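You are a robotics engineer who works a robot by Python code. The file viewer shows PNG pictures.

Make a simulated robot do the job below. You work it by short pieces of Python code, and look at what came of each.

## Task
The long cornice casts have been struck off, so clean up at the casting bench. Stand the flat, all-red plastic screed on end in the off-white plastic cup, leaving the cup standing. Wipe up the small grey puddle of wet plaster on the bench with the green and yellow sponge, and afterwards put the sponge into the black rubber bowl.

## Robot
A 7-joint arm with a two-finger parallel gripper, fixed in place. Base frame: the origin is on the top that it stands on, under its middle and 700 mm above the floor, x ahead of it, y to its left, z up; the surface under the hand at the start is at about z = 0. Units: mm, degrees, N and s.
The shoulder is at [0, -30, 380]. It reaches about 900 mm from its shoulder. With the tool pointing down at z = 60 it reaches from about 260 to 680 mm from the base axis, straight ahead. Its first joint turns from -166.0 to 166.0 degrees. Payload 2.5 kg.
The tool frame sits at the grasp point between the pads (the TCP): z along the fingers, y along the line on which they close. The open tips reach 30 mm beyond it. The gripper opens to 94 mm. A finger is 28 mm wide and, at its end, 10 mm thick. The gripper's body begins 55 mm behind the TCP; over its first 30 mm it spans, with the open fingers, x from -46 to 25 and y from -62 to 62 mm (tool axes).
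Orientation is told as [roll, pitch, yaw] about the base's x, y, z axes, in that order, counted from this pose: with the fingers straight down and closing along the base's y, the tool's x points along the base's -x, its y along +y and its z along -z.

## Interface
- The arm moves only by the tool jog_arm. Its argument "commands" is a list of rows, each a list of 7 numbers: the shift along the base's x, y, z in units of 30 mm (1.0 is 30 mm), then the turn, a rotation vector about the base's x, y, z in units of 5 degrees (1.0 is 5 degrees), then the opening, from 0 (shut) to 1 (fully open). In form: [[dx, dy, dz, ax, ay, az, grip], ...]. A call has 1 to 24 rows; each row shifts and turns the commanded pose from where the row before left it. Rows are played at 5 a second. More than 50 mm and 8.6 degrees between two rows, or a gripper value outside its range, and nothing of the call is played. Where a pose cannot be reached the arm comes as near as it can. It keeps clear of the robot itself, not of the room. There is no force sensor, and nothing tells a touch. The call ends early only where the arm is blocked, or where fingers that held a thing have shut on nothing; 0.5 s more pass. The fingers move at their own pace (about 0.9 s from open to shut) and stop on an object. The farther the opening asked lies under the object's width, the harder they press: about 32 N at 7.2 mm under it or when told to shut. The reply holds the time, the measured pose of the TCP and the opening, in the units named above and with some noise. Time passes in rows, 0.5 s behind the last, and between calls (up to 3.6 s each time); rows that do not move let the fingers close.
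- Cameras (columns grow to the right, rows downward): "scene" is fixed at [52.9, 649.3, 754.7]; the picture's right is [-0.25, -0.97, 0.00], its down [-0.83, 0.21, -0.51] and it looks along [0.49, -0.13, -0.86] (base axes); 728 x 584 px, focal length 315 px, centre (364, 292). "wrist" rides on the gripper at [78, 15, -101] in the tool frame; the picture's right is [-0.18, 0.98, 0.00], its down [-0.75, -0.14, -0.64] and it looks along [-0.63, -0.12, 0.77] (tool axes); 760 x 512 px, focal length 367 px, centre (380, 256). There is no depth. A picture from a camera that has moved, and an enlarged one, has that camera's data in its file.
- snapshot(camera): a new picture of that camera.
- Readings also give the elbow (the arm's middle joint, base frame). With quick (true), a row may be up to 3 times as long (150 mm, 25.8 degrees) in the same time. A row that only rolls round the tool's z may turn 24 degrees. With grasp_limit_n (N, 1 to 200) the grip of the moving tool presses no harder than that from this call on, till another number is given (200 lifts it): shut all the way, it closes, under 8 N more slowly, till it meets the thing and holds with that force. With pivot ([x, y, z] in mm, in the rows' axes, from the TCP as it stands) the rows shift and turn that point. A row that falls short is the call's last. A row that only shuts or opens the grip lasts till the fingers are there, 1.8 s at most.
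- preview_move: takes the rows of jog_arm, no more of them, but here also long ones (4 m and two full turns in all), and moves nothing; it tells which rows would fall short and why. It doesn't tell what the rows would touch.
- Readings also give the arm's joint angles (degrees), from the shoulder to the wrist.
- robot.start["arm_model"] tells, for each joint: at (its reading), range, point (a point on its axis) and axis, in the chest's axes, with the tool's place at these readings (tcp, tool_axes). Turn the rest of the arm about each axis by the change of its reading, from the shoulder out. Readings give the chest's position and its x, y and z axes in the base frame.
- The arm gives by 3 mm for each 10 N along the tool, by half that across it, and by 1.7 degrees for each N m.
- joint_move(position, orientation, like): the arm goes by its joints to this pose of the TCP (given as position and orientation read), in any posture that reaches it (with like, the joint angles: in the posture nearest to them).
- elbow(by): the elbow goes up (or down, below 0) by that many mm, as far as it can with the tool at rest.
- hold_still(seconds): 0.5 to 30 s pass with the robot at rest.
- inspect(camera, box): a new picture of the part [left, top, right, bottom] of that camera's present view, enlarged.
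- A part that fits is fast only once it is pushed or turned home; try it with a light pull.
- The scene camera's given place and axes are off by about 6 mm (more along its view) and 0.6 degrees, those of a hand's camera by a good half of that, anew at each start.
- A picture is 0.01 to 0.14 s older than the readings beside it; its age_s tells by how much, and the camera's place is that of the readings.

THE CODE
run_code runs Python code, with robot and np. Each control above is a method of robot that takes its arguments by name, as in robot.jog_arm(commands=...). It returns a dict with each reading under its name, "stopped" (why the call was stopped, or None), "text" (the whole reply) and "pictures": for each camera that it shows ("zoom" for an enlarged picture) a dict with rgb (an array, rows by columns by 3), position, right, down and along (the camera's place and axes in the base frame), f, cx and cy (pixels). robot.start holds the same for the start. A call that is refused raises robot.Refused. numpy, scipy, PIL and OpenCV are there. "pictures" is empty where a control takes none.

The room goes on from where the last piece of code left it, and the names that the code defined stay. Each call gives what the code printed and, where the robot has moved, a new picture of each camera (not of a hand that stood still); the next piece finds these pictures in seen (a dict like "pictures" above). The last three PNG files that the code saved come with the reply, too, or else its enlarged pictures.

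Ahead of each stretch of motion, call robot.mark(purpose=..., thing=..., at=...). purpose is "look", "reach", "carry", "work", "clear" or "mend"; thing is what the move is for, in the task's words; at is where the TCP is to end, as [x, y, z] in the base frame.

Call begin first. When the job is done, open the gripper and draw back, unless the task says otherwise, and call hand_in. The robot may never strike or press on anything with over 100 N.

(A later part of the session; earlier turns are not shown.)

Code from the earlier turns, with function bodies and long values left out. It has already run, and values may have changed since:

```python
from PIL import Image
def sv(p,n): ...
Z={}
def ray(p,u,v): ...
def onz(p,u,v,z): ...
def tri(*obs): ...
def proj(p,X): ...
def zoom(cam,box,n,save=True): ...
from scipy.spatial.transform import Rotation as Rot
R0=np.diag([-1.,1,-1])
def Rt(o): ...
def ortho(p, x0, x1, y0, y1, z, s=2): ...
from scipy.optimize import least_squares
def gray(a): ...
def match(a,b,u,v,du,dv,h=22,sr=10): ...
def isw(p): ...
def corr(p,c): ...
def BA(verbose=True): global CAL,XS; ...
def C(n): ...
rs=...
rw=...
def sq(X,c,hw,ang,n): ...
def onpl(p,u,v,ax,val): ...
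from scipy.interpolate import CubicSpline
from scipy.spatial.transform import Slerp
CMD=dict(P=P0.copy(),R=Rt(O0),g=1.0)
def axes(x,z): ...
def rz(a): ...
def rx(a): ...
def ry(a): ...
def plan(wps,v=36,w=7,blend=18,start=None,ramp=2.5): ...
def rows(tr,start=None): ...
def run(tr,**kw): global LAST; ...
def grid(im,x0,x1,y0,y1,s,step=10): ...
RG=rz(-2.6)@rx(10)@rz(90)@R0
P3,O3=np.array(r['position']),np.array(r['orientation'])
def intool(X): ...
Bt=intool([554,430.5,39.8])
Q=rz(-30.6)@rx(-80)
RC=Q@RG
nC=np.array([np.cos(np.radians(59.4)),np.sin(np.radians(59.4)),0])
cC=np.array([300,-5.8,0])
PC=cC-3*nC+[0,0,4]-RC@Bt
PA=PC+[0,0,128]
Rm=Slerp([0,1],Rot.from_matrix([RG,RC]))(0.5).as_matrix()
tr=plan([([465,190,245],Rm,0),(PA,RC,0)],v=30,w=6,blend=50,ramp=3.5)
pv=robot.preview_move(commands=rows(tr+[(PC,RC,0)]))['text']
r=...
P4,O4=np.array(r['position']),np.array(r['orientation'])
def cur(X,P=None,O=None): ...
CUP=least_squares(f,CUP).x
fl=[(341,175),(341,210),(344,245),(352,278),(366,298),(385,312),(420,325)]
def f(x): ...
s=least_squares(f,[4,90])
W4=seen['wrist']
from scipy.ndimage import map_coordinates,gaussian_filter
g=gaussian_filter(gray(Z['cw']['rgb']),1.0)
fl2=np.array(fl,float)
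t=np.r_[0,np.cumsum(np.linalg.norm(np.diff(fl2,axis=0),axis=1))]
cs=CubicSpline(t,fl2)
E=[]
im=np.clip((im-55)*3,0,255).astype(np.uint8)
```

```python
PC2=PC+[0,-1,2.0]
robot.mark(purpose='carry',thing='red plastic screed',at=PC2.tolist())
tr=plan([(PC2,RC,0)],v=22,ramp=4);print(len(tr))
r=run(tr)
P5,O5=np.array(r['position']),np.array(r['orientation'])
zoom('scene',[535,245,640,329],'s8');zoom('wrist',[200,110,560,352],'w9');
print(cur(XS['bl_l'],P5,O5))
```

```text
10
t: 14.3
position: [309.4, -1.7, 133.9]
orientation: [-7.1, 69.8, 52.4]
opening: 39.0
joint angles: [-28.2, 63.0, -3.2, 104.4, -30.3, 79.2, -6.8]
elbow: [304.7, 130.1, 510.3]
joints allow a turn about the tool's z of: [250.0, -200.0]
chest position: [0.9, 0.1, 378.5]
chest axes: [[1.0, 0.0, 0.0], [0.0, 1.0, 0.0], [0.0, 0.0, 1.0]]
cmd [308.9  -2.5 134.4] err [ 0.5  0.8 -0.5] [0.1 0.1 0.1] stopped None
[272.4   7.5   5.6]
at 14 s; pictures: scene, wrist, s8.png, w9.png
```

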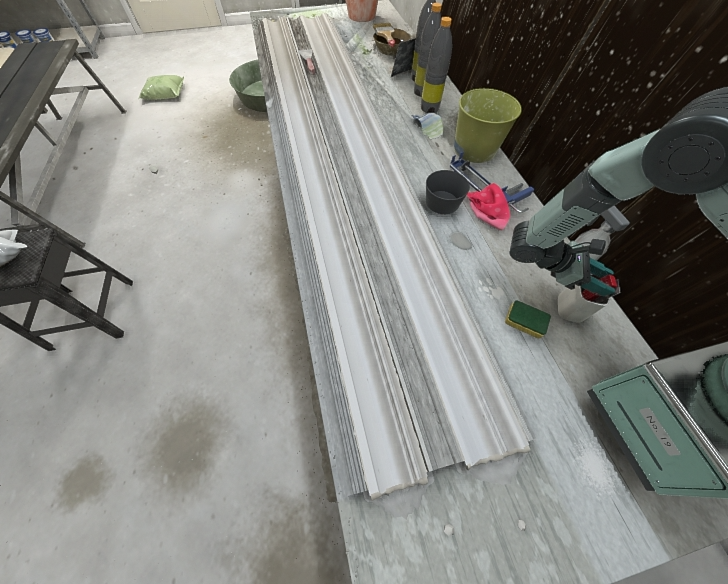

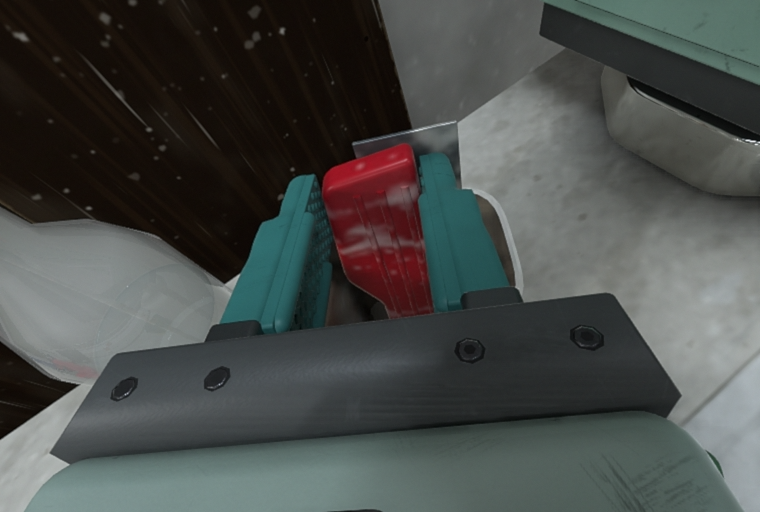

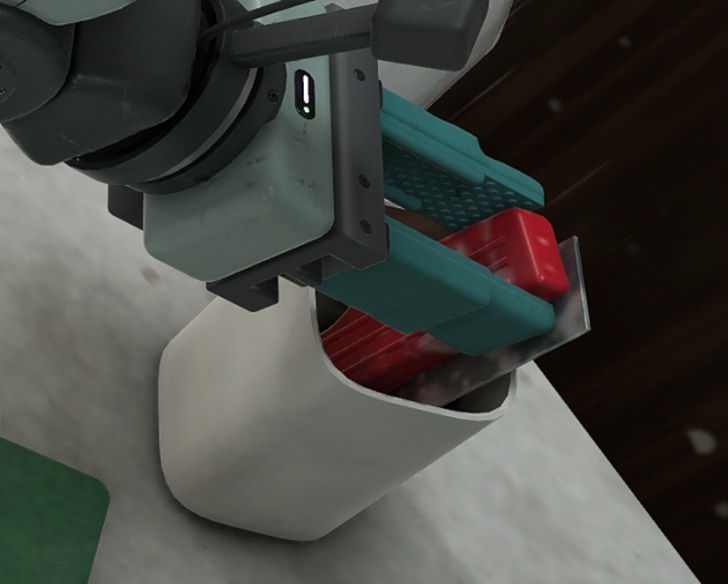

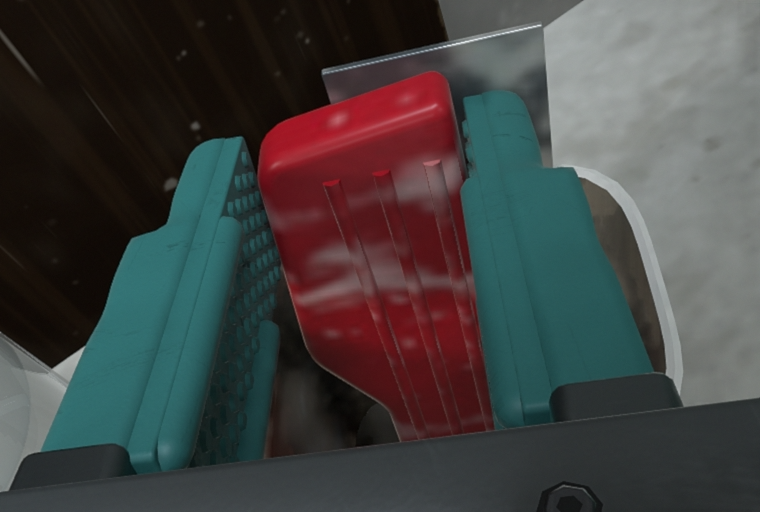

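```python
PC3=PC2+[0,0,-1.5]
robot.mark(purpose='clear',thing='red plastic screed',at=PC3.tolist())
r=run([(PC3,RC,0),(PC3,RC,56/94)])
zoom('scene',[535,245,640,329],'s9');zoom('wrist',[200,110,560,352],'w10');
# sponge outline
ss=[(300,135),(400,175),(500,216),(590,254),(620,325),(600,400),(582,470),(500,475),(400,429),(300,383),(200,336),(168,275),(188,212),(208,150)]
sw=[(480,12),(465,55),(452,92),(480,140),(550,184),(625,231),(672,217),(695,172),(716,131),(700,80),(650,44),(600,9)]
def rect(X,c,hw,ang):
    d=X[:,:2]-c;ca,sa=np.cos(ang),np.sin(ang);return np.maximum(abs(d@[ca,sa])-hw[0],abs(d@[-sa,ca])-hw[1])
def f(x): return rect(np.array([onz(C('sp'),u,v,x[0]) for u,v in ss]+[onz(C('k'),u,v,x[0]) for u,v in sw]),x[1:3],x[3:5],x[5])
s=least_squares(f,[28,290,140,47,30,0.8]);SP=s.x;print(SP,np.degrees(SP[5]),s.fun)
print(rect(np.array([onz(C('sp'),u,v,0) for u,v in[(160,398),(300,464),(450,532),(125,312),(160,205)]]),SP[1:3],SP[3:5],SP[5]))
B=(530,650,130,280)
Image.fromarray(np.hstack([grid(ortho(C(n),*B,0.5,4),*B,4) for n in('s1','w1')])).save('o.png')
```

```text
t: 15.0
position: [308.7, -1.8, 134.2]
orientation: [-7.1, 69.8, 52.4]
opening: 55.8
joint angles: [-28.2, 63.1, -3.2, 104.4, -30.3, 79.1, -6.8]
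elbow: [303.0, 131.6, 510.5]
joints allow a turn about the tool's z of: [250.0, -200.0]
chest position: [0.9, 0.1, 378.5]
chest axes: [[1.0, 0.0, 0.0], [0.0, 1.0, 0.0], [0.0, 0.0, 1.0]]
cmd [308.9  -2.5 132.9] err [-0.2  0.7  1.3] [0.1 0.1 0.1] stopped None
[ 34.  292.5 134.6  47.2  32.6   0.8] 47.42027609784934 [-0.6  0.1  0.5  0.5 -0.3 -0.4 -0.3  0.4 -0.  -0.5 -1.2  0.5  0.7  1.
  0.4  0.3  0.3 -0.3 -0.1  0.  -0.3 -0.7 -1.1  0.4  0.5  0.4]
[-3.6 -2.7 -2.5 -0.9 -0.5]
at 15 s; pictures: scene, wrist, s9.png, w10.png, o.png
```

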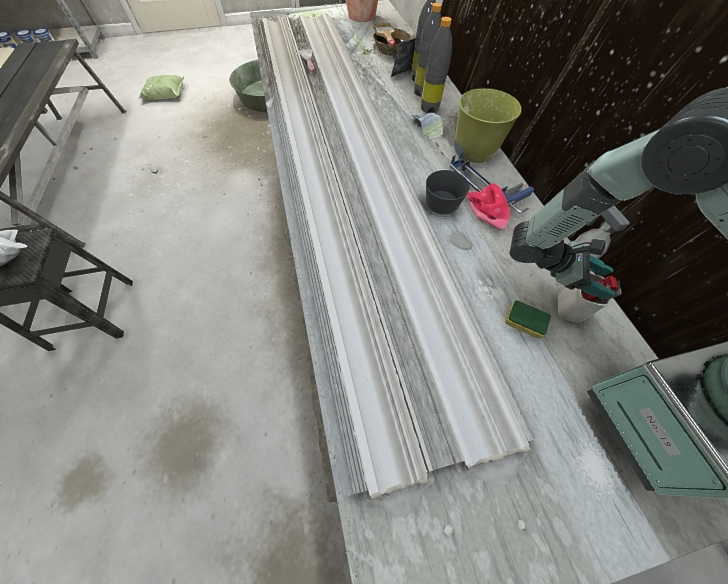

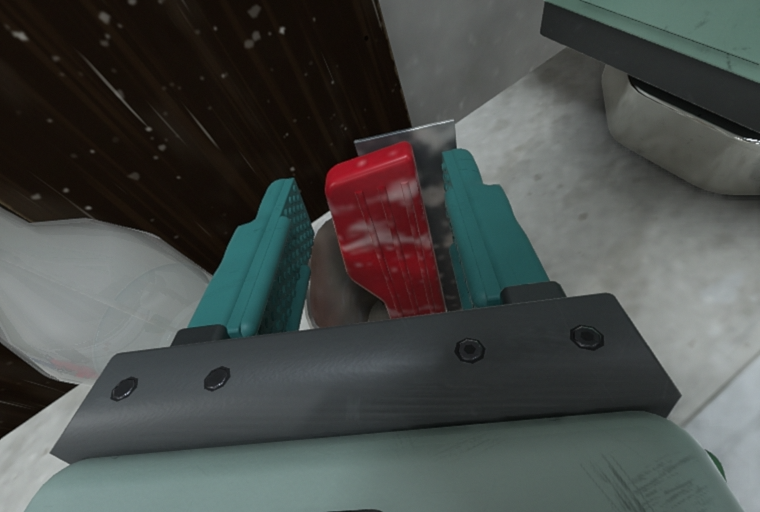

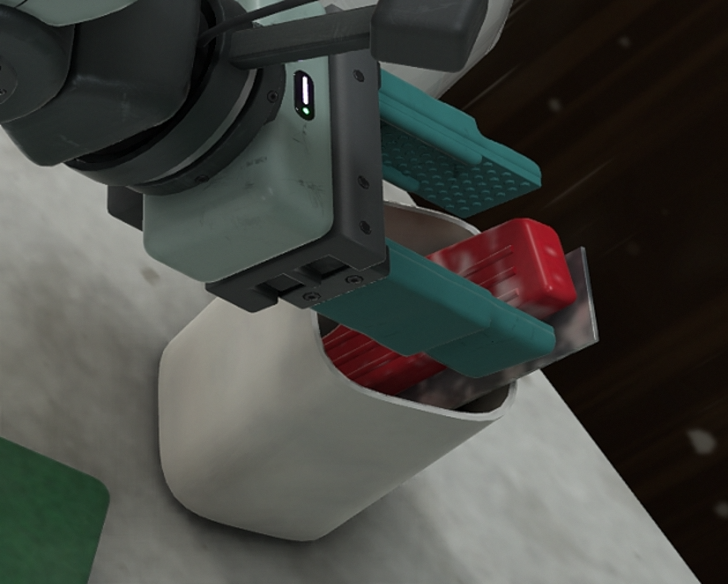

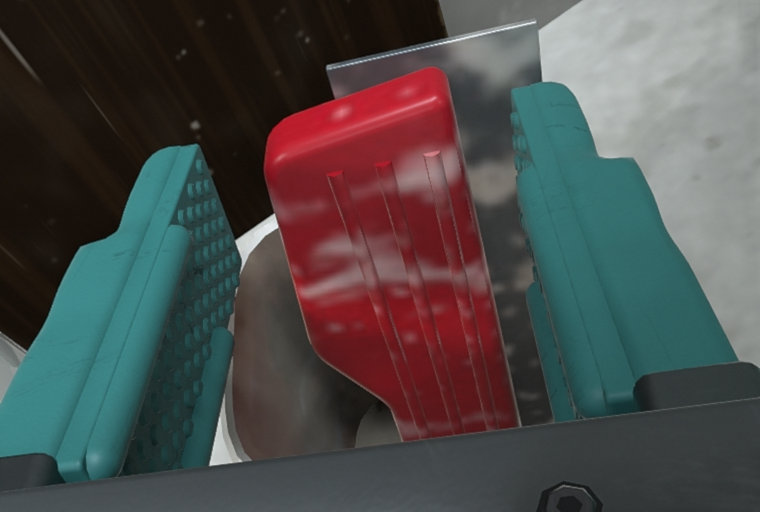

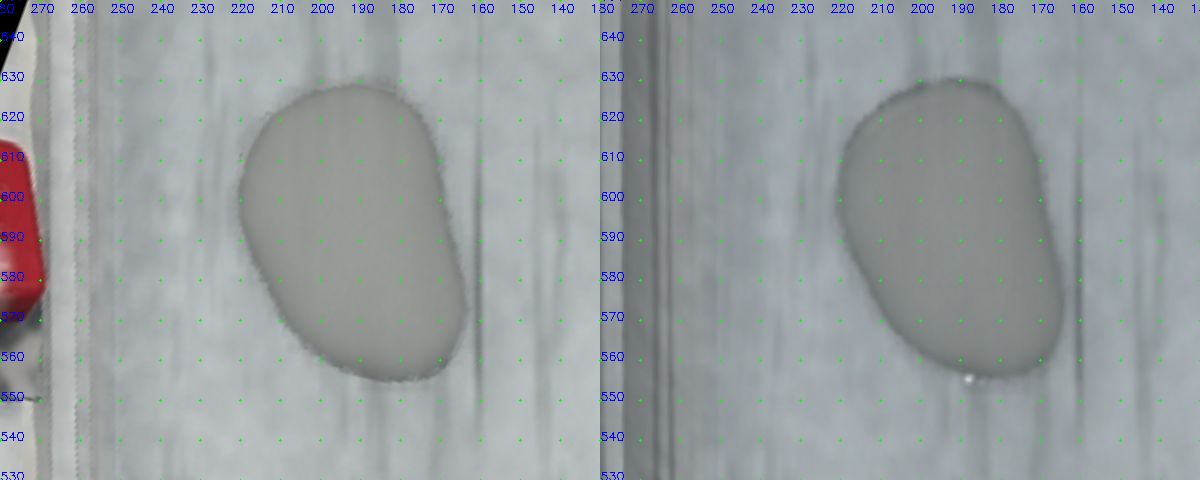

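```python
rb=[(128,225),(150,163),(200,122),(260,101),(320,97),(400,108),(470,140),(530,192),(556,260),(542,315),(490,363),(420,385),(350,390),(280,377),(210,345),(150,285)]
def circ(X):
    s=least_squares(lambda x:np.linalg.norm(X[:,:2]-x[:2],axis=1)-x[2],[*X[:,:2].mean(0),50]);return s.x,round(s.fun.std(),2)
for z in (70,80,90,100): print('rim',z,circ(np.array([onz(C('bo'),u,v,z) for u,v in rb])))
for z in (3,6,10): print('floor',z,circ(np.array([onz(C('bo'),u,v,z) for u,v in [(197,317),(230,306),(275,302),(330,309),(380,330),(410,353),(426,374)]])))
for z in (0,5,10,15): print('base',z,circ(np.array([onz(C('bo'),u,v,z) for u,v in [(190,494),(240,519),(300,529),(360,524),(400,509),(420,495)]])))
print([onz(C('w1'),u,v,8) for u,v in [(480,478),(520,466),(565,470)]])
im=Z['bo']['rgb'].astype(float);Image.fromarray(np.clip((im-20)*3.5,0,255).astype(np.uint8)).save('o.png')
```

```text
rim 70 (array([767.2, 180.8,  69.8]), np.float64(0.42))
rim 80 (array([756.8, 187.5,  68.7]), np.float64(0.41))
rim 90 (array([746.4, 194.3,  67.7]), np.float64(0.41))
rim 100 (array([736. , 201. ,  66.7]), np.float64(0.4))
floor 3 (array([762.2, 183.6,  51.3]), np.float64(0.23))
floor 6 (array([759.3, 185.4,  51.1]), np.float64(0.23))
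floor 10 (array([755.6, 187.9,  50.8]), np.float64(0.22))
base 0 (array([762.2, 184.2,  55.6]), np.float64(0.19))
base 5 (array([757.5, 187.2,  55.3]), np.float64(0.19))
base 10 (array([752.8, 190.2,  54.9]), np.float64(0.18))
base 15 (array([748.1, 193.3,  54.5]), np.float64(0.18))
[array([705.5, 155.9,   8. ]), array([696.5, 191.5,   8. ]), array([708.3, 228.7,   8. ])]
at 15 s; pictures: o.png
```

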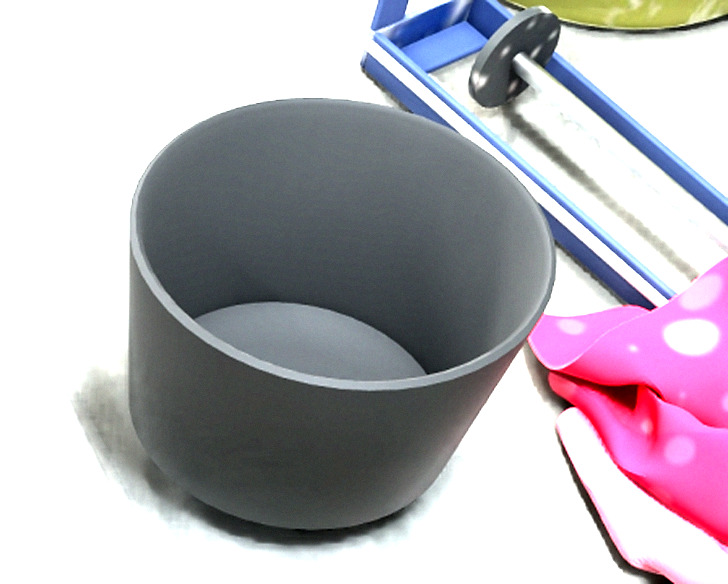

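```python
aS=47.4;uS=np.array([np.cos(np.radians(aS)),np.sin(np.radians(aS)),0]);cS=np.array([292.8,134.4,0])
RS=rz(aS)@ry(-16)@R0;print(RS[:,2]*100)
PS=cS+3*uS+[0,0,12.5]-30*RS[:,2];print(PS)
print('pedestal',tri((C('g'),404,141),(C(seen['wrist']),540,37)),[onz(C('g'),404,141,z) for z in(0,40,60)],[onz(C('g'),541,78,z) for z in(200,260)])
back=PC3+50*nC+[0,0,32]
R1=Slerp([0,1],Rot.from_matrix([RC,RS]))(0.08).as_matrix()
R2=Slerp([0,1],Rot.from_matrix([RC,RS]))(0.6).as_matrix()
tr=plan([(back,R1,58/94),([305,110,150],R2,0.9),(PS+[0,0,55],RS,0.92)],v=22,w=7,blend=25,ramp=2.5);print(len(tr))
for P,R,g in tr: print(P,P+R@[0,0,30])
pv=robot.preview_move(commands=rows(tr+[(PS,RS,.92)]))['text'];print(pv)
RW=rz(10)@ry(-16)@R0;RB=rz(15)@ry(-33)@R0
St=RS.T@(cS-PS)
print(robot.preview_move(commands=rows([(back,R1,.6),(PS,RS,.9),(np.array([500,175,20])-RW@St,RW,.7),(np.array([635,200,0])-RW@St,RW,.7),(np.array([635,200,110])-RW@St,RW,.7),(np.array([756,185,110])-RB@St,RB,.7),(np.array([757,185,22])-RB@St,RB,.7)]))['text'])
```

```text
[ 18.7  20.3 -96.1]
[289.2 130.5  41.3]
pedestal (array([109.1, -20.5,  21.4]), [93.5, 93.5]) [array([92.8, 78.9,  0. ]), array([ 90.7, 108.8,  40. ]), array([ 89.6, 123.7,  60. ])] [array([ 99. ,  92.3, 200. ]), array([ 94. , 151.8, 260. ])]
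17
[310.7   0.5 135.2] [296.6 -23.8 124.7]
[315.9   9.7 141.8] [301.9 -14.4 130.5]
[323.5  24.5 151.7] [309.7   0.9 139.3]
[328.   38.1 158.5] [314.4  15.1 144.9]
[328.2  50.3 160.9] [315.4  28.7 144.3]
[325.3  61.2 160.2] [313.5  41.5 140.8]
[321.1  71.7 158.2] [310.6  54.1 136.3]
[316.8  82.1 155.9] [307.6  66.8 131.8]
[312.4  92.3 153.4] [304.8  79.5 127.3]
[308.2 101.7 149.8] [302.4  91.5 122.2]
[304.4 109.2 143.9] [300.4 101.8 115.1]
[301.  114.8 135.5] [298.9 110.2 105.9]
[297.9 119.2 125.5] [297.7 117.5  95.6]
[294.8 123.3 115.2] [296.7 124.4  85.2]
[291.7 127.3 104.7] [295.7 131.2  75.2]
[289.8 129.7  98.4] [295.  135.3  69.4]
[289.2 130.5  96.3] [294.8 136.6  67.5]
every row is in reach
every row is in reach
at 15 s; pictures: scene, wrist
```

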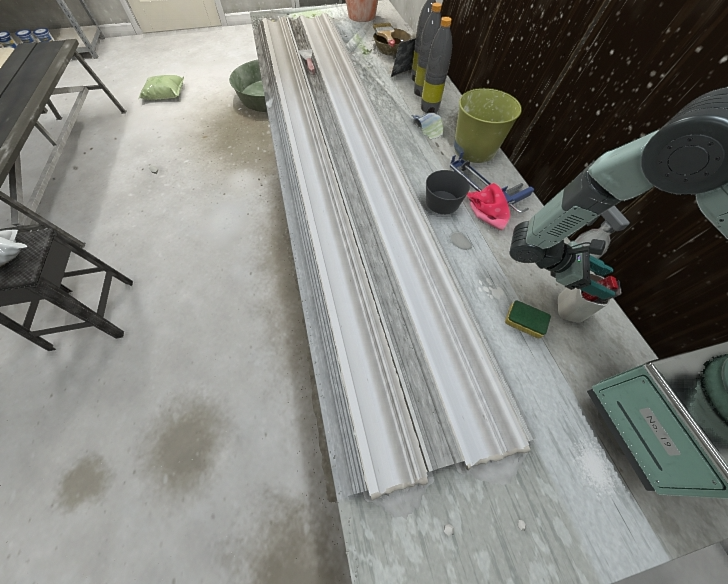

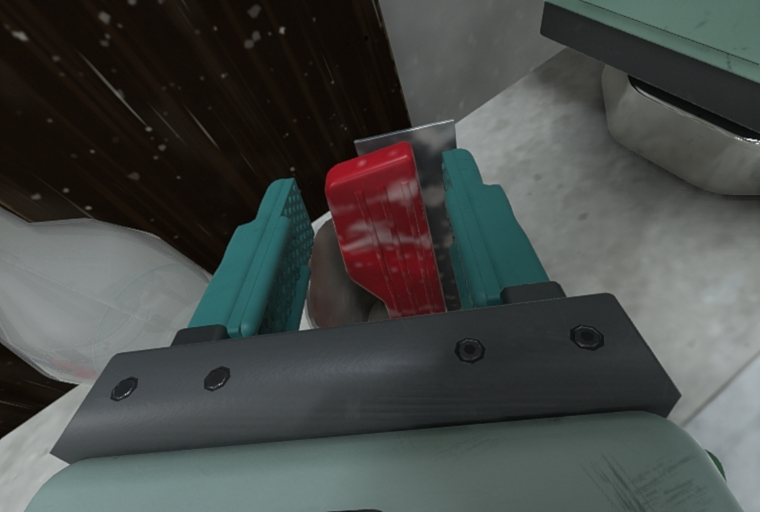

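```python
robot.mark(purpose='reach',thing='green and yellow sponge',at=PS.tolist())
r=run(tr)
zoom('scene',[490,230,640,350],'s10');zoom('wrist',[200,40,560,282],'w11');
B=(225,360,70,200)
Image.fromarray(np.hstack([grid(ortho(C(n),*B,33,4),*B,4) for n in('sp','w11')])).save('o.png')
```

```text
t: 18.8
position: [288.1, 130.5, 97.0]
orientation: [0.0, -15.7, 47.5]
opening: 84.6
joint angles: [-31.1, 43.5, -5.8, 143.2, -24.1, -23.2, 3.5]
elbow: [241.3, 111.0, 619.1]
joints allow a turn about the tool's z of: [300.0, -260.0]
chest position: [0.9, 0.1, 378.5]
chest axes: [[1.0, 0.0, 0.0], [0.0, 1.0, 0.0], [0.0, 0.0, 1.0]]
cmd [289.2 130.5  96.3] err [-1.1 -0.   0.7] [-0.2  0.2  0.1] stopped None
at 19 s; pictures: scene, wrist, s10.png, w11.png, o.png
```

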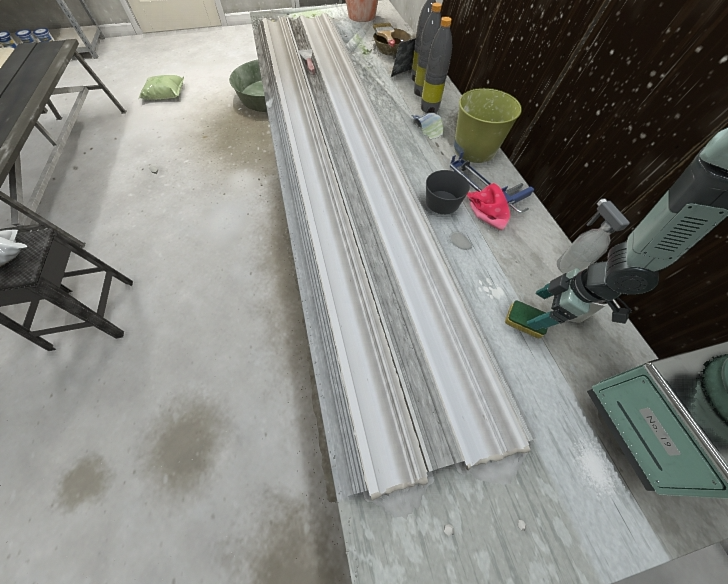

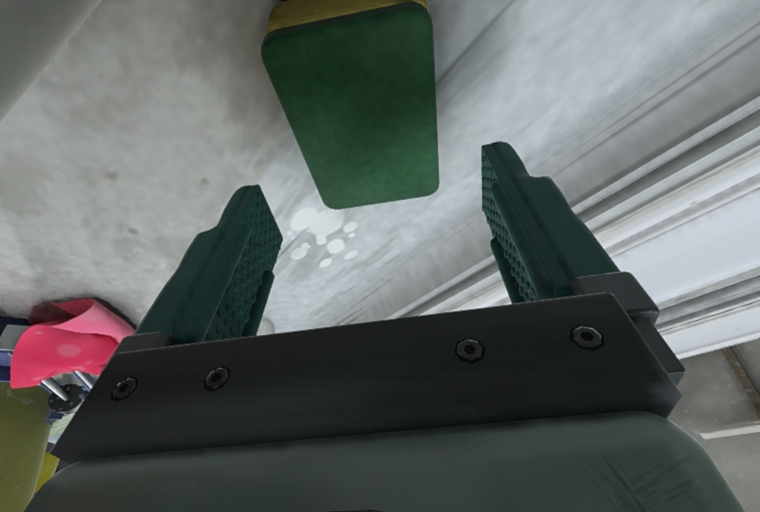

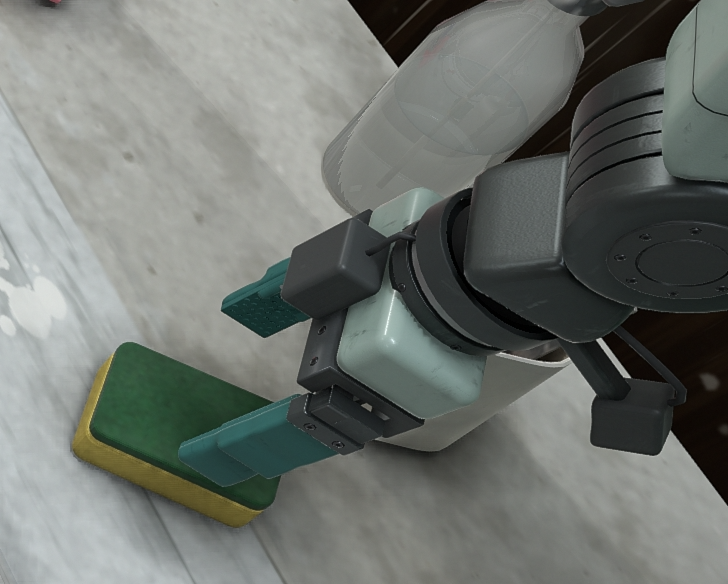

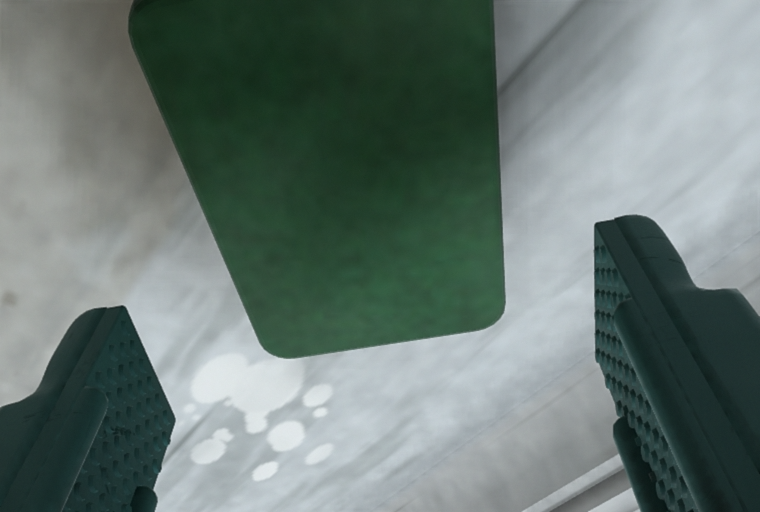

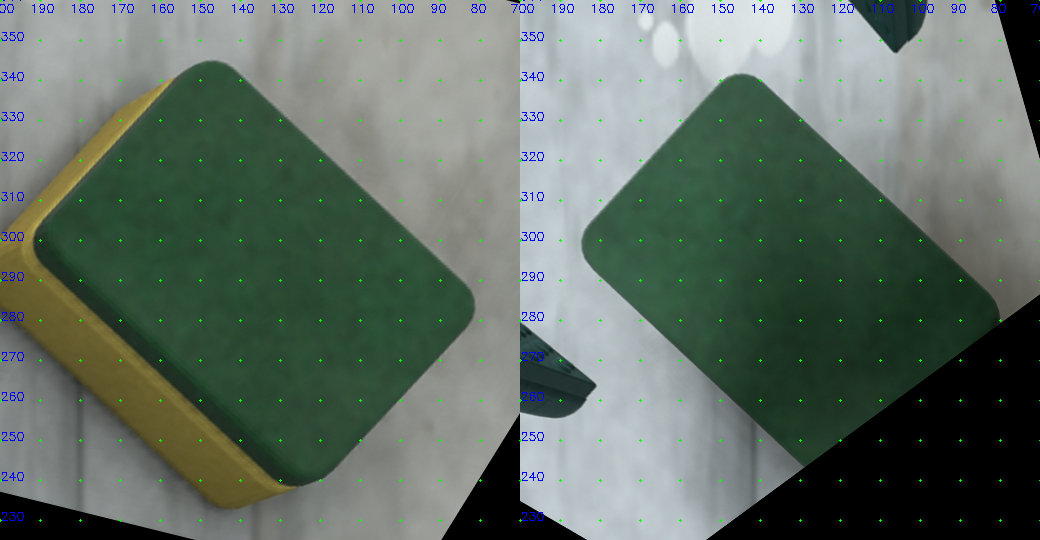

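```python
W5=seen['wrist']
ss2=[(300,135),(400,175),(500,216),(590,254),(620,325),(600,400),(582,470)]
sw2=[(480,12),(465,55),(452,92),(480,140),(550,184),(625,231),(672,217),(695,172),(716,131)]
s11=[(140,76),(200,211),(255,334),(320,354),(460,333),(504,280),(499,150),(494,20)]
def f(x): return rect(np.array([onz(C('sp'),u,v,x[0]) for u,v in ss2]+[onz(C('k'),u,v,x[0]) for u,v in sw2]+[onz(C('w11'),u,v,x[0]) for u,v in s11]),x[1:3],x[3:5],x[5])
s=least_squares(f,SP);SP=s.x;print(SP,np.degrees(SP[5]),s.fun)
print([onz(C('w11'),u,v,0.3) for u,v in [(265,471),(208,451),(287,435),(317,395)]],[XS[k] for k in('m0','m1','m2','m3')])
```

```text
[ 31.1 292.3 133.4  47.   33.    0.8] 47.59905129578729 [ 0.6  1.2  1.5  1.5 -0.  -0.1 -0.1  0.1  0.1  0.1 -0.6 -0.3 -0.   1.
  0.6  0.3 -1.3 -1.3 -1.3 -1.1 -0.8 -0.5  0.   0.4]
[array([432.9, 194.9,   0.3]), array([432.9, 170.1,   0.3]), array([407.7, 189.3,   0.3]), array([382. , 185.5,   0.3])] [array([435.7, 195.2,   0.2]), array([435.9, 169.8,   0.2]), array([410.6, 189.5,   0.3]), array([384.4, 185.9,   0.3])]
at 19 s; pictures: none, as the robot has not moved
```

```python
cS=np.array([291.5,133.5,0])
PS=cS+3*uS+[0.6,0,12.0]-30*RS[:,2]
robot.mark(purpose='reach',thing='green and yellow sponge',at=PS.tolist())
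tr=plan([(PS,RS,None)],v=18,ramp=2)
r=run(tr+[(PS,RS,CMD['g']),(PS,RS,0.0)],grasp_limit_n=20)
P6,O6=np.array(r['position']),np.array(r['orientation'])
zoom('scene',[490,250,610,346],'s11');
```

```text
t: 22.8
position: [288.5, 130.0, 41.9]
orientation: [-0.1, -16.0, 47.6]
opening: 33.1
joint angles: [-32.5, 54.7, -7.1, 139.5, -21.0, -31.0, 1.3]
elbow: [272.7, 137.5, 560.5]
joints allow a turn about the tool's z of: [300.0, -260.0]
chest position: [0.9, 0.1, 378.5]
chest axes: [[1.0, 0.0, 0.0], [0.0, 1.0, 0.0], [0.0, 0.0, 1.0]]
cmd [288.5 129.6  40.8] err [-0.   0.4  1.1] [-0.1 -0.1  0.2] stopped None
at 23 s; pictures: scene, wrist, s11.png
```

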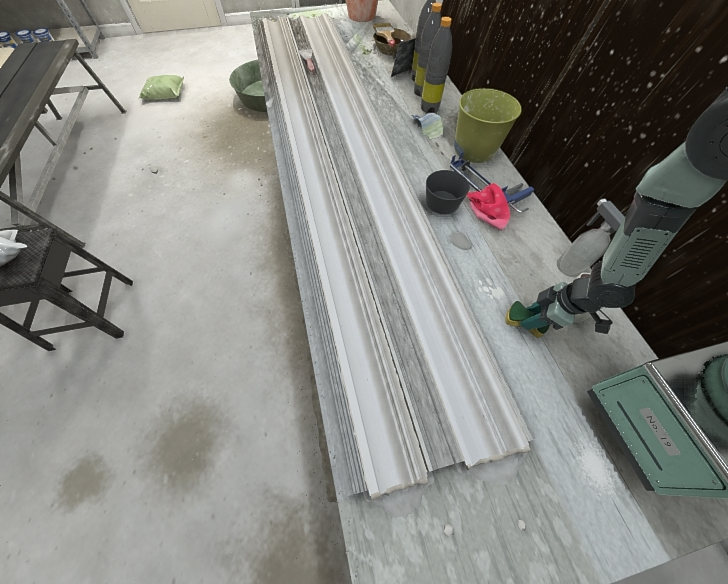

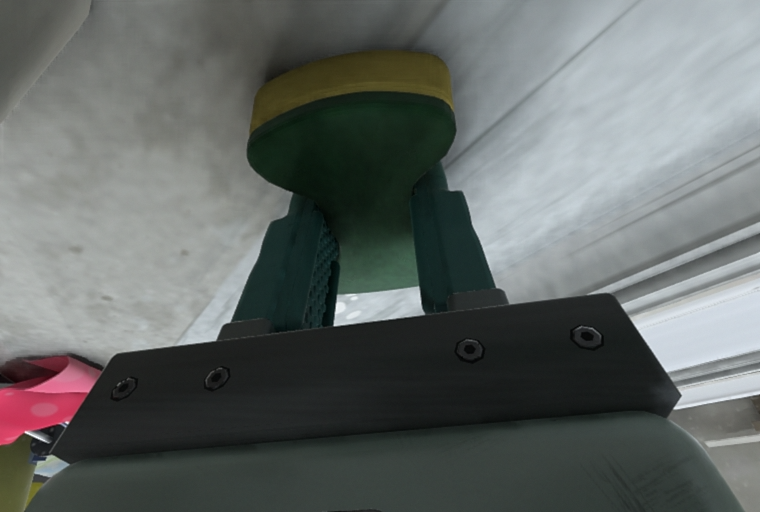

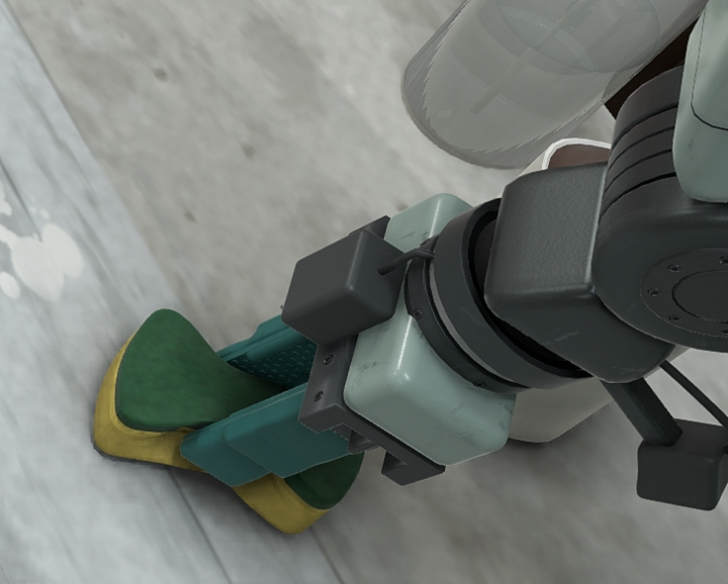

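```python
St=Rt(O6).T@(cS-P6)
uW=np.array([np.cos(np.radians(10)),np.sin(np.radians(10)),0]);cW=np.array([592,191.5,0])
def at(c,R=RW): return np.array(c,float)-R@St
A=cW-92*uW
robot.mark(purpose='carry',thing='green and yellow sponge',at=at(A+[0,0,6]).tolist())
gS=49/94;CMD['g']=33/94
Ra=Slerp([0,1],Rot.from_matrix([RS,RW]))(0.08).as_matrix()
tr=plan([(PS+[12,8,38],Ra,gS),(at(A+[-35,-5,36]),RW,gS),(at(A+[0,0,6]),RW,gS)],v=28,w=6,blend=20,ramp=3);print(len(tr))
r=run(tr)
zoom('scene',[430,200,540,300],'s12');zoom('wrist',[180,20,560,330],'w12');zoom('scene',[540,250,640,330],'s13');
```

```text
12
t: 25.6
position: [497.5, 174.3, 46.9]
orientation: [0.2, -15.7, 9.8]
opening: 50.9
joint angles: [-26.8, 59.3, -4.1, 100.1, -4.9, 5.4, 20.3]
elbow: [299.1, 119.4, 535.2]
joints allow a turn about the tool's z of: [220.0, -250.0]
chest position: [0.9, 0.1, 378.5]
chest axes: [[1.0, 0.0, 0.0], [0.0, 1.0, 0.0], [0.0, 0.0, 1.0]]
cmd [496.9 174.5  47.9] err [ 0.6 -0.2 -1. ] [ 0.1  0.3 -0.1] stopped None
at 26 s; pictures: scene, wrist, s12.png, w12.png, s13.png
```

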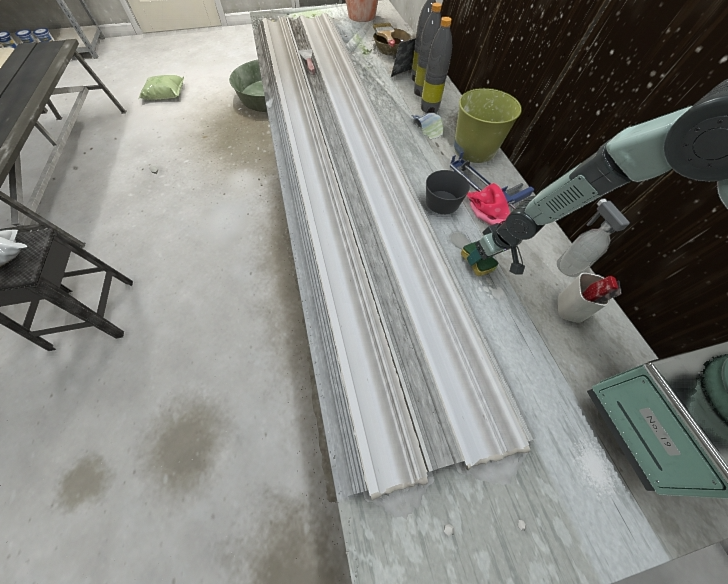

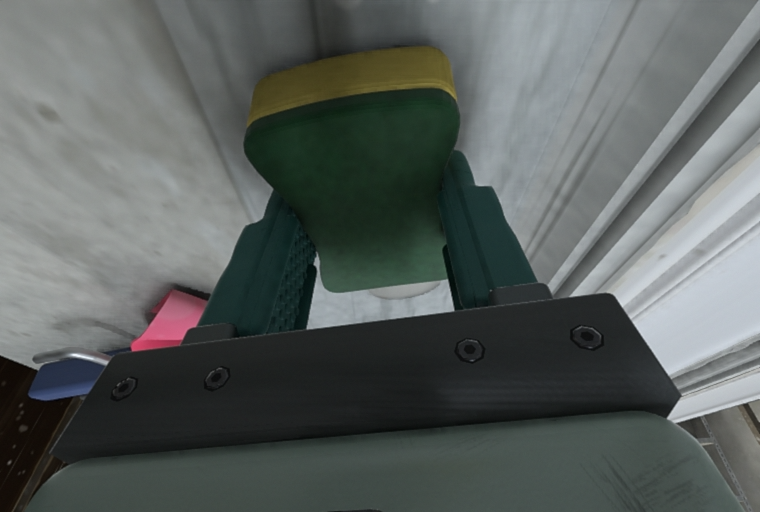

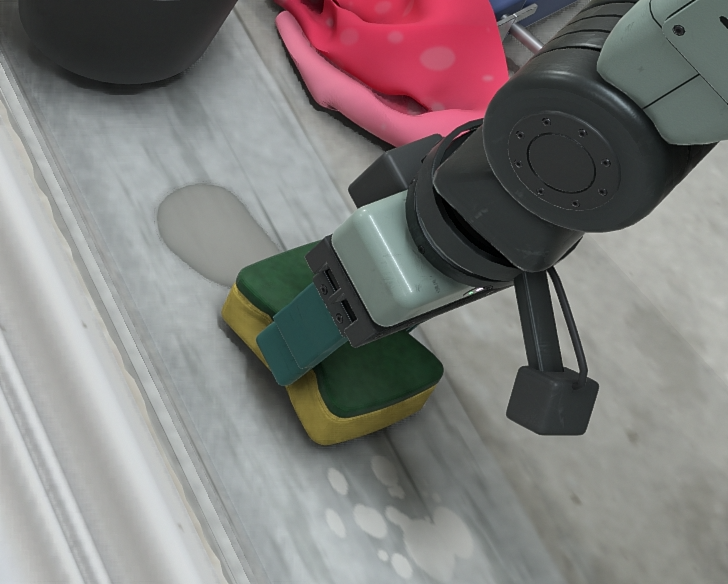

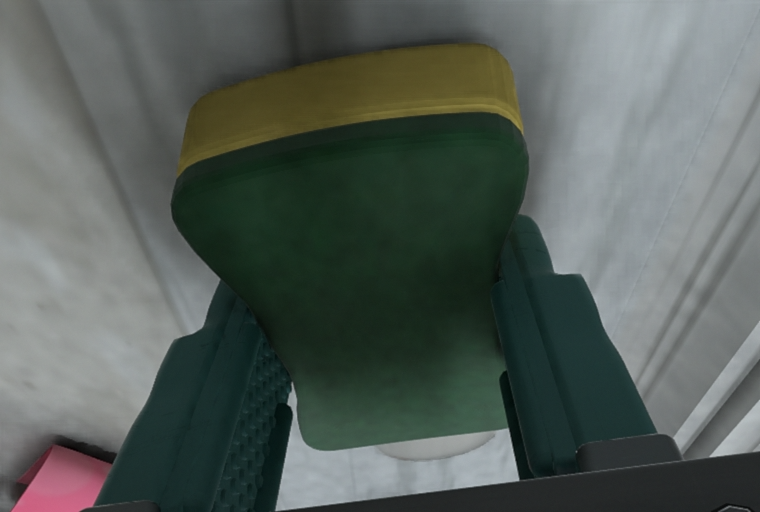

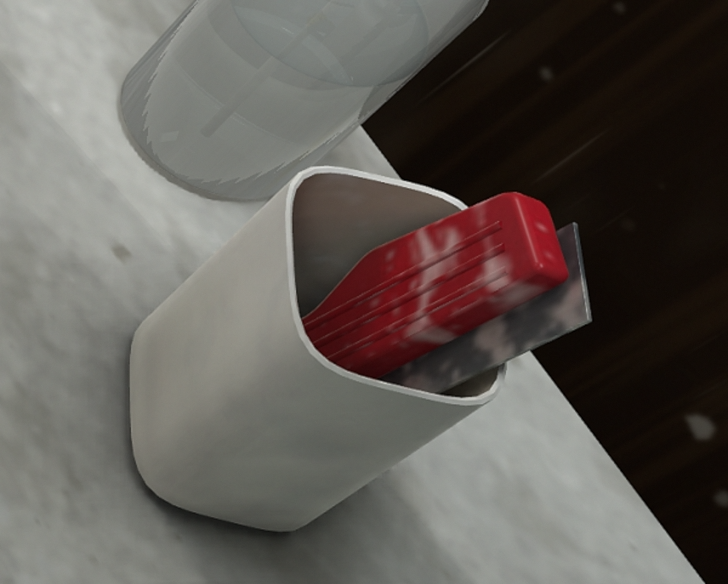

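```python
dz=np.array([0,0,-3.5]);Bw=cW+36*uW
robot.mark(purpose='work',thing='grey puddle of wet plaster',at=at(Bw+dz).tolist())
tr=plan([(at(A+3*uW+dz),RW,gS),(at(Bw+dz),RW,gS)],v=9,blend=2,ramp=2);print(len(tr))
r=run(tr)
zoom('scene',[415,180,525,280],'s14');zoom('wrist',[180,0,560,330],'w14');
```

```text
17
t: 29.2
position: [622.7, 196.4, 40.8]
orientation: [0.2, -15.7, 9.9]
opening: 51.1
joint angles: [-21.1, 73.0, -0.4, 64.3, -5.5, 27.1, 15.7]
elbow: [336.2, 100.8, 450.9]
joints allow a turn about the tool's z of: [190.0, -220.0]
chest position: [0.9, 0.1, 378.5]
chest axes: [[1.0, 0.0, 0.0], [0.0, 1.0, 0.0], [0.0, 0.0, 1.0]]
cmd [623.  196.7  38.4] err [-0.3 -0.3  2.4] [ 0.1  0.3 -0. ] stopped None
at 29 s; pictures: scene, wrist, s14.png, w14.png
```

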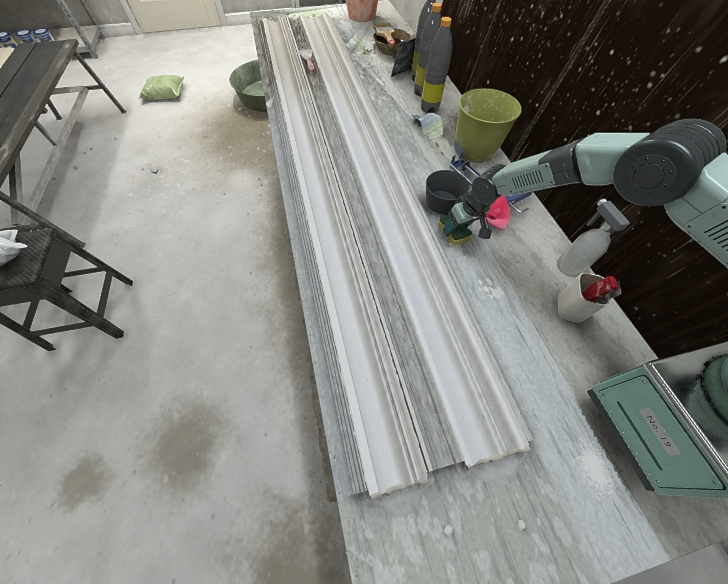

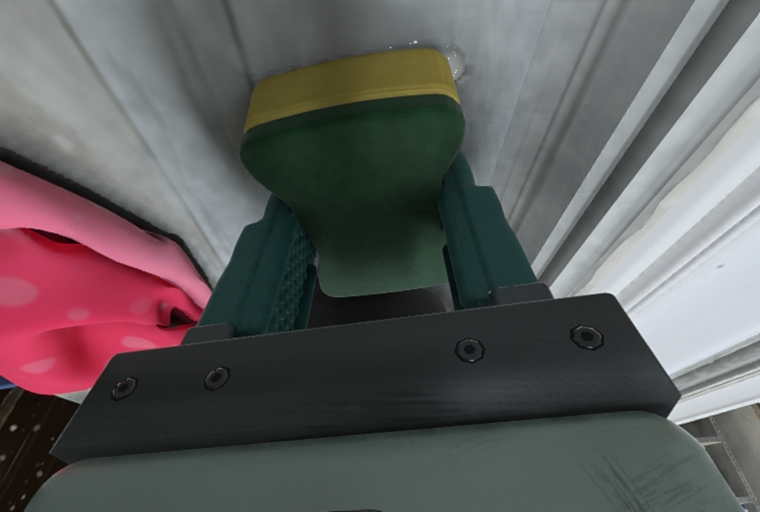

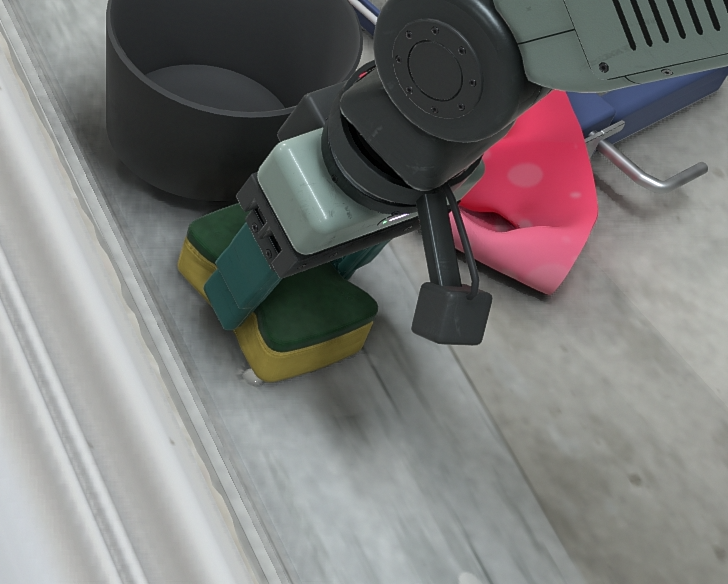

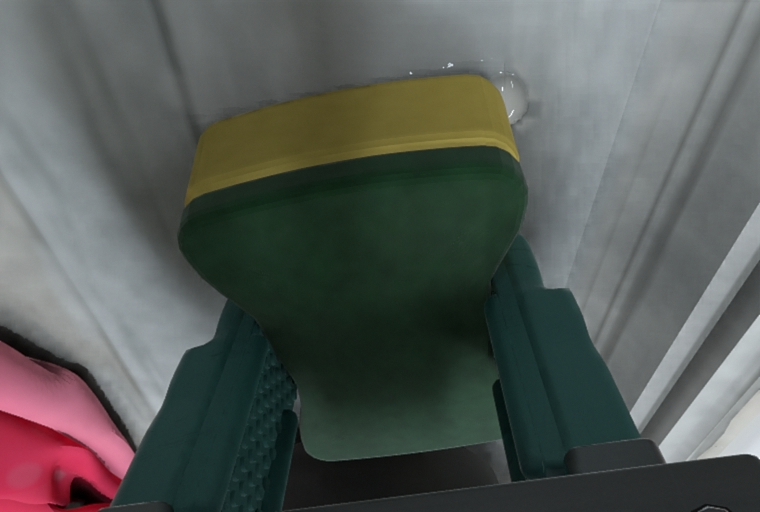

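```python
print([onz(C('w14'),u,v,0.5) for u,v in [(528,100),(510,72),(450,64),(410,73),(660,5),(570,280),(205,125)]])
zoom('scene',[428,208,490,258],'s15')
B=(520,720,110,290)
Image.fromarray(np.hstack([grid(ortho(C(n),*B,0.5,3),*B,3,20) for n in('s1','s15')])).save('o.png')
```

```text
[array([583.5, 228.2,   0.5]), array([577.8, 223.5,   0.5]), array([576. , 211.5,   0.5]), array([577.5, 203.8,   0.5]), array([566.7, 249.2,   0.5]), array([634.8, 250. ,   0.5]), array([586.9, 161.5,   0.5])]
at 29 s; pictures: s15.png, o.png
```

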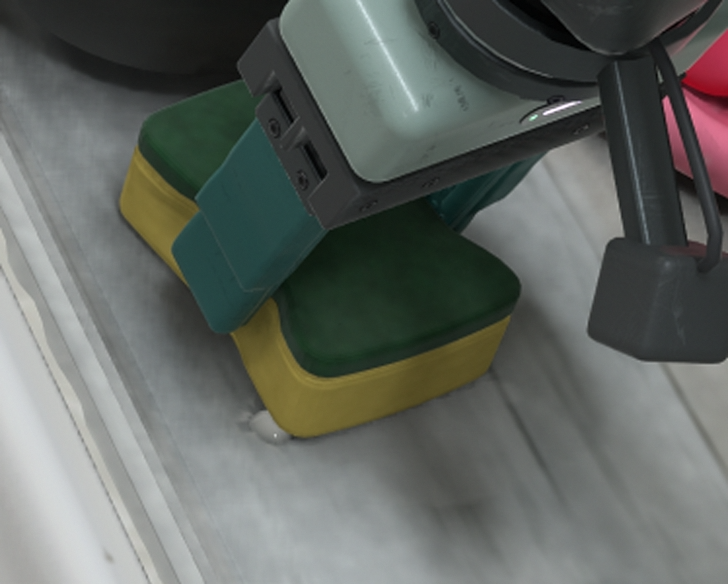

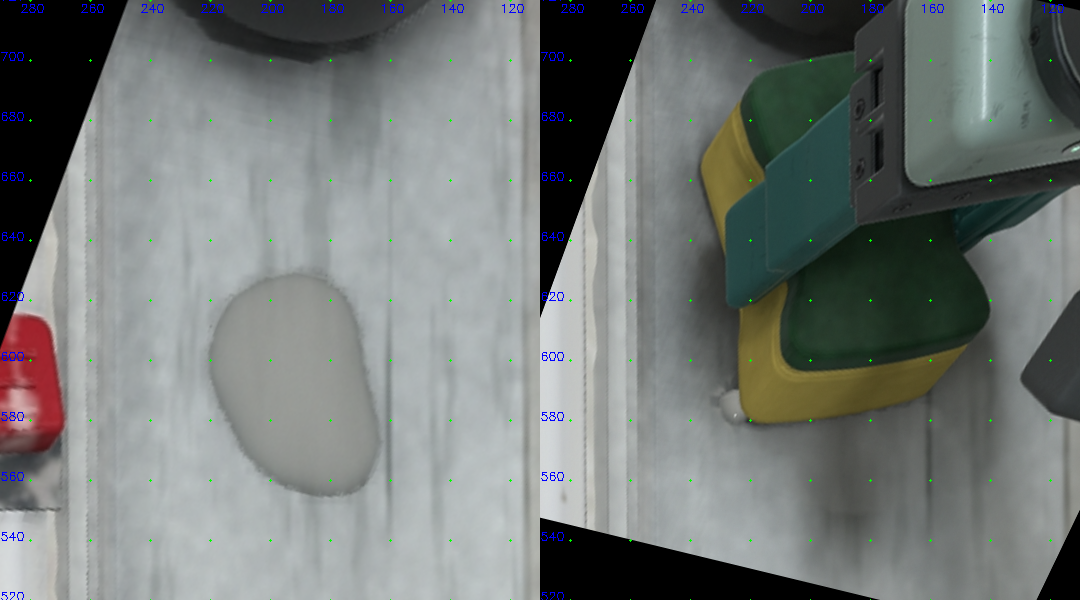

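```python
RW0=rz(0)@ry(-16)@R0
e=at(np.array([520,206,0])+dz,RW0)
robot.mark(purpose='work',thing='grey puddle of wet plaster',at=e.tolist())
Rh=rz(4)@ry(-16)@R0
tr=plan([(at(np.array([638,204,0])+dz,Rh),Rh,gS),(at(np.array([630,208,0])+dz,RW0),RW0,gS),(e,RW0,gS)],v=8,w=3,blend=3,ramp=2);print(len(tr))
r=run(tr)
zoom('scene',[425,200,515,272],'s16');zoom('wrist',[180,0,560,330],'w16');
B=(500,720,110,290)
Image.fromarray(np.hstack([grid(ortho(C(n),*B,0.5,3),*B,3,20) for n in('s1','s16')])).save('o.png')
```

```text
20
t: 33.5
position: [515.2, 207.6, 40.2]
orientation: [-0.1, -16.2, 0.1]
opening: 51.1
joint angles: [-33.5, 63.3, -8.7, 91.5, -1.4, 11.4, 31.8]
elbow: [289.3, 152.0, 514.1]
joints allow a turn about the tool's z of: [200.0, -260.0]
chest position: [0.9, 0.1, 378.5]
chest axes: [[1.0, 0.0, 0.0001], [0.0, 1.0, 0.0], [-0.0001, 0.0, 1.0]]
cmd [515.4 205.8  38.4] err [-0.2  1.8  1.8] [-0.1 -0.2  0.1] stopped None
at 34 s; pictures: scene, wrist, s16.png, w16.png, o.png
```

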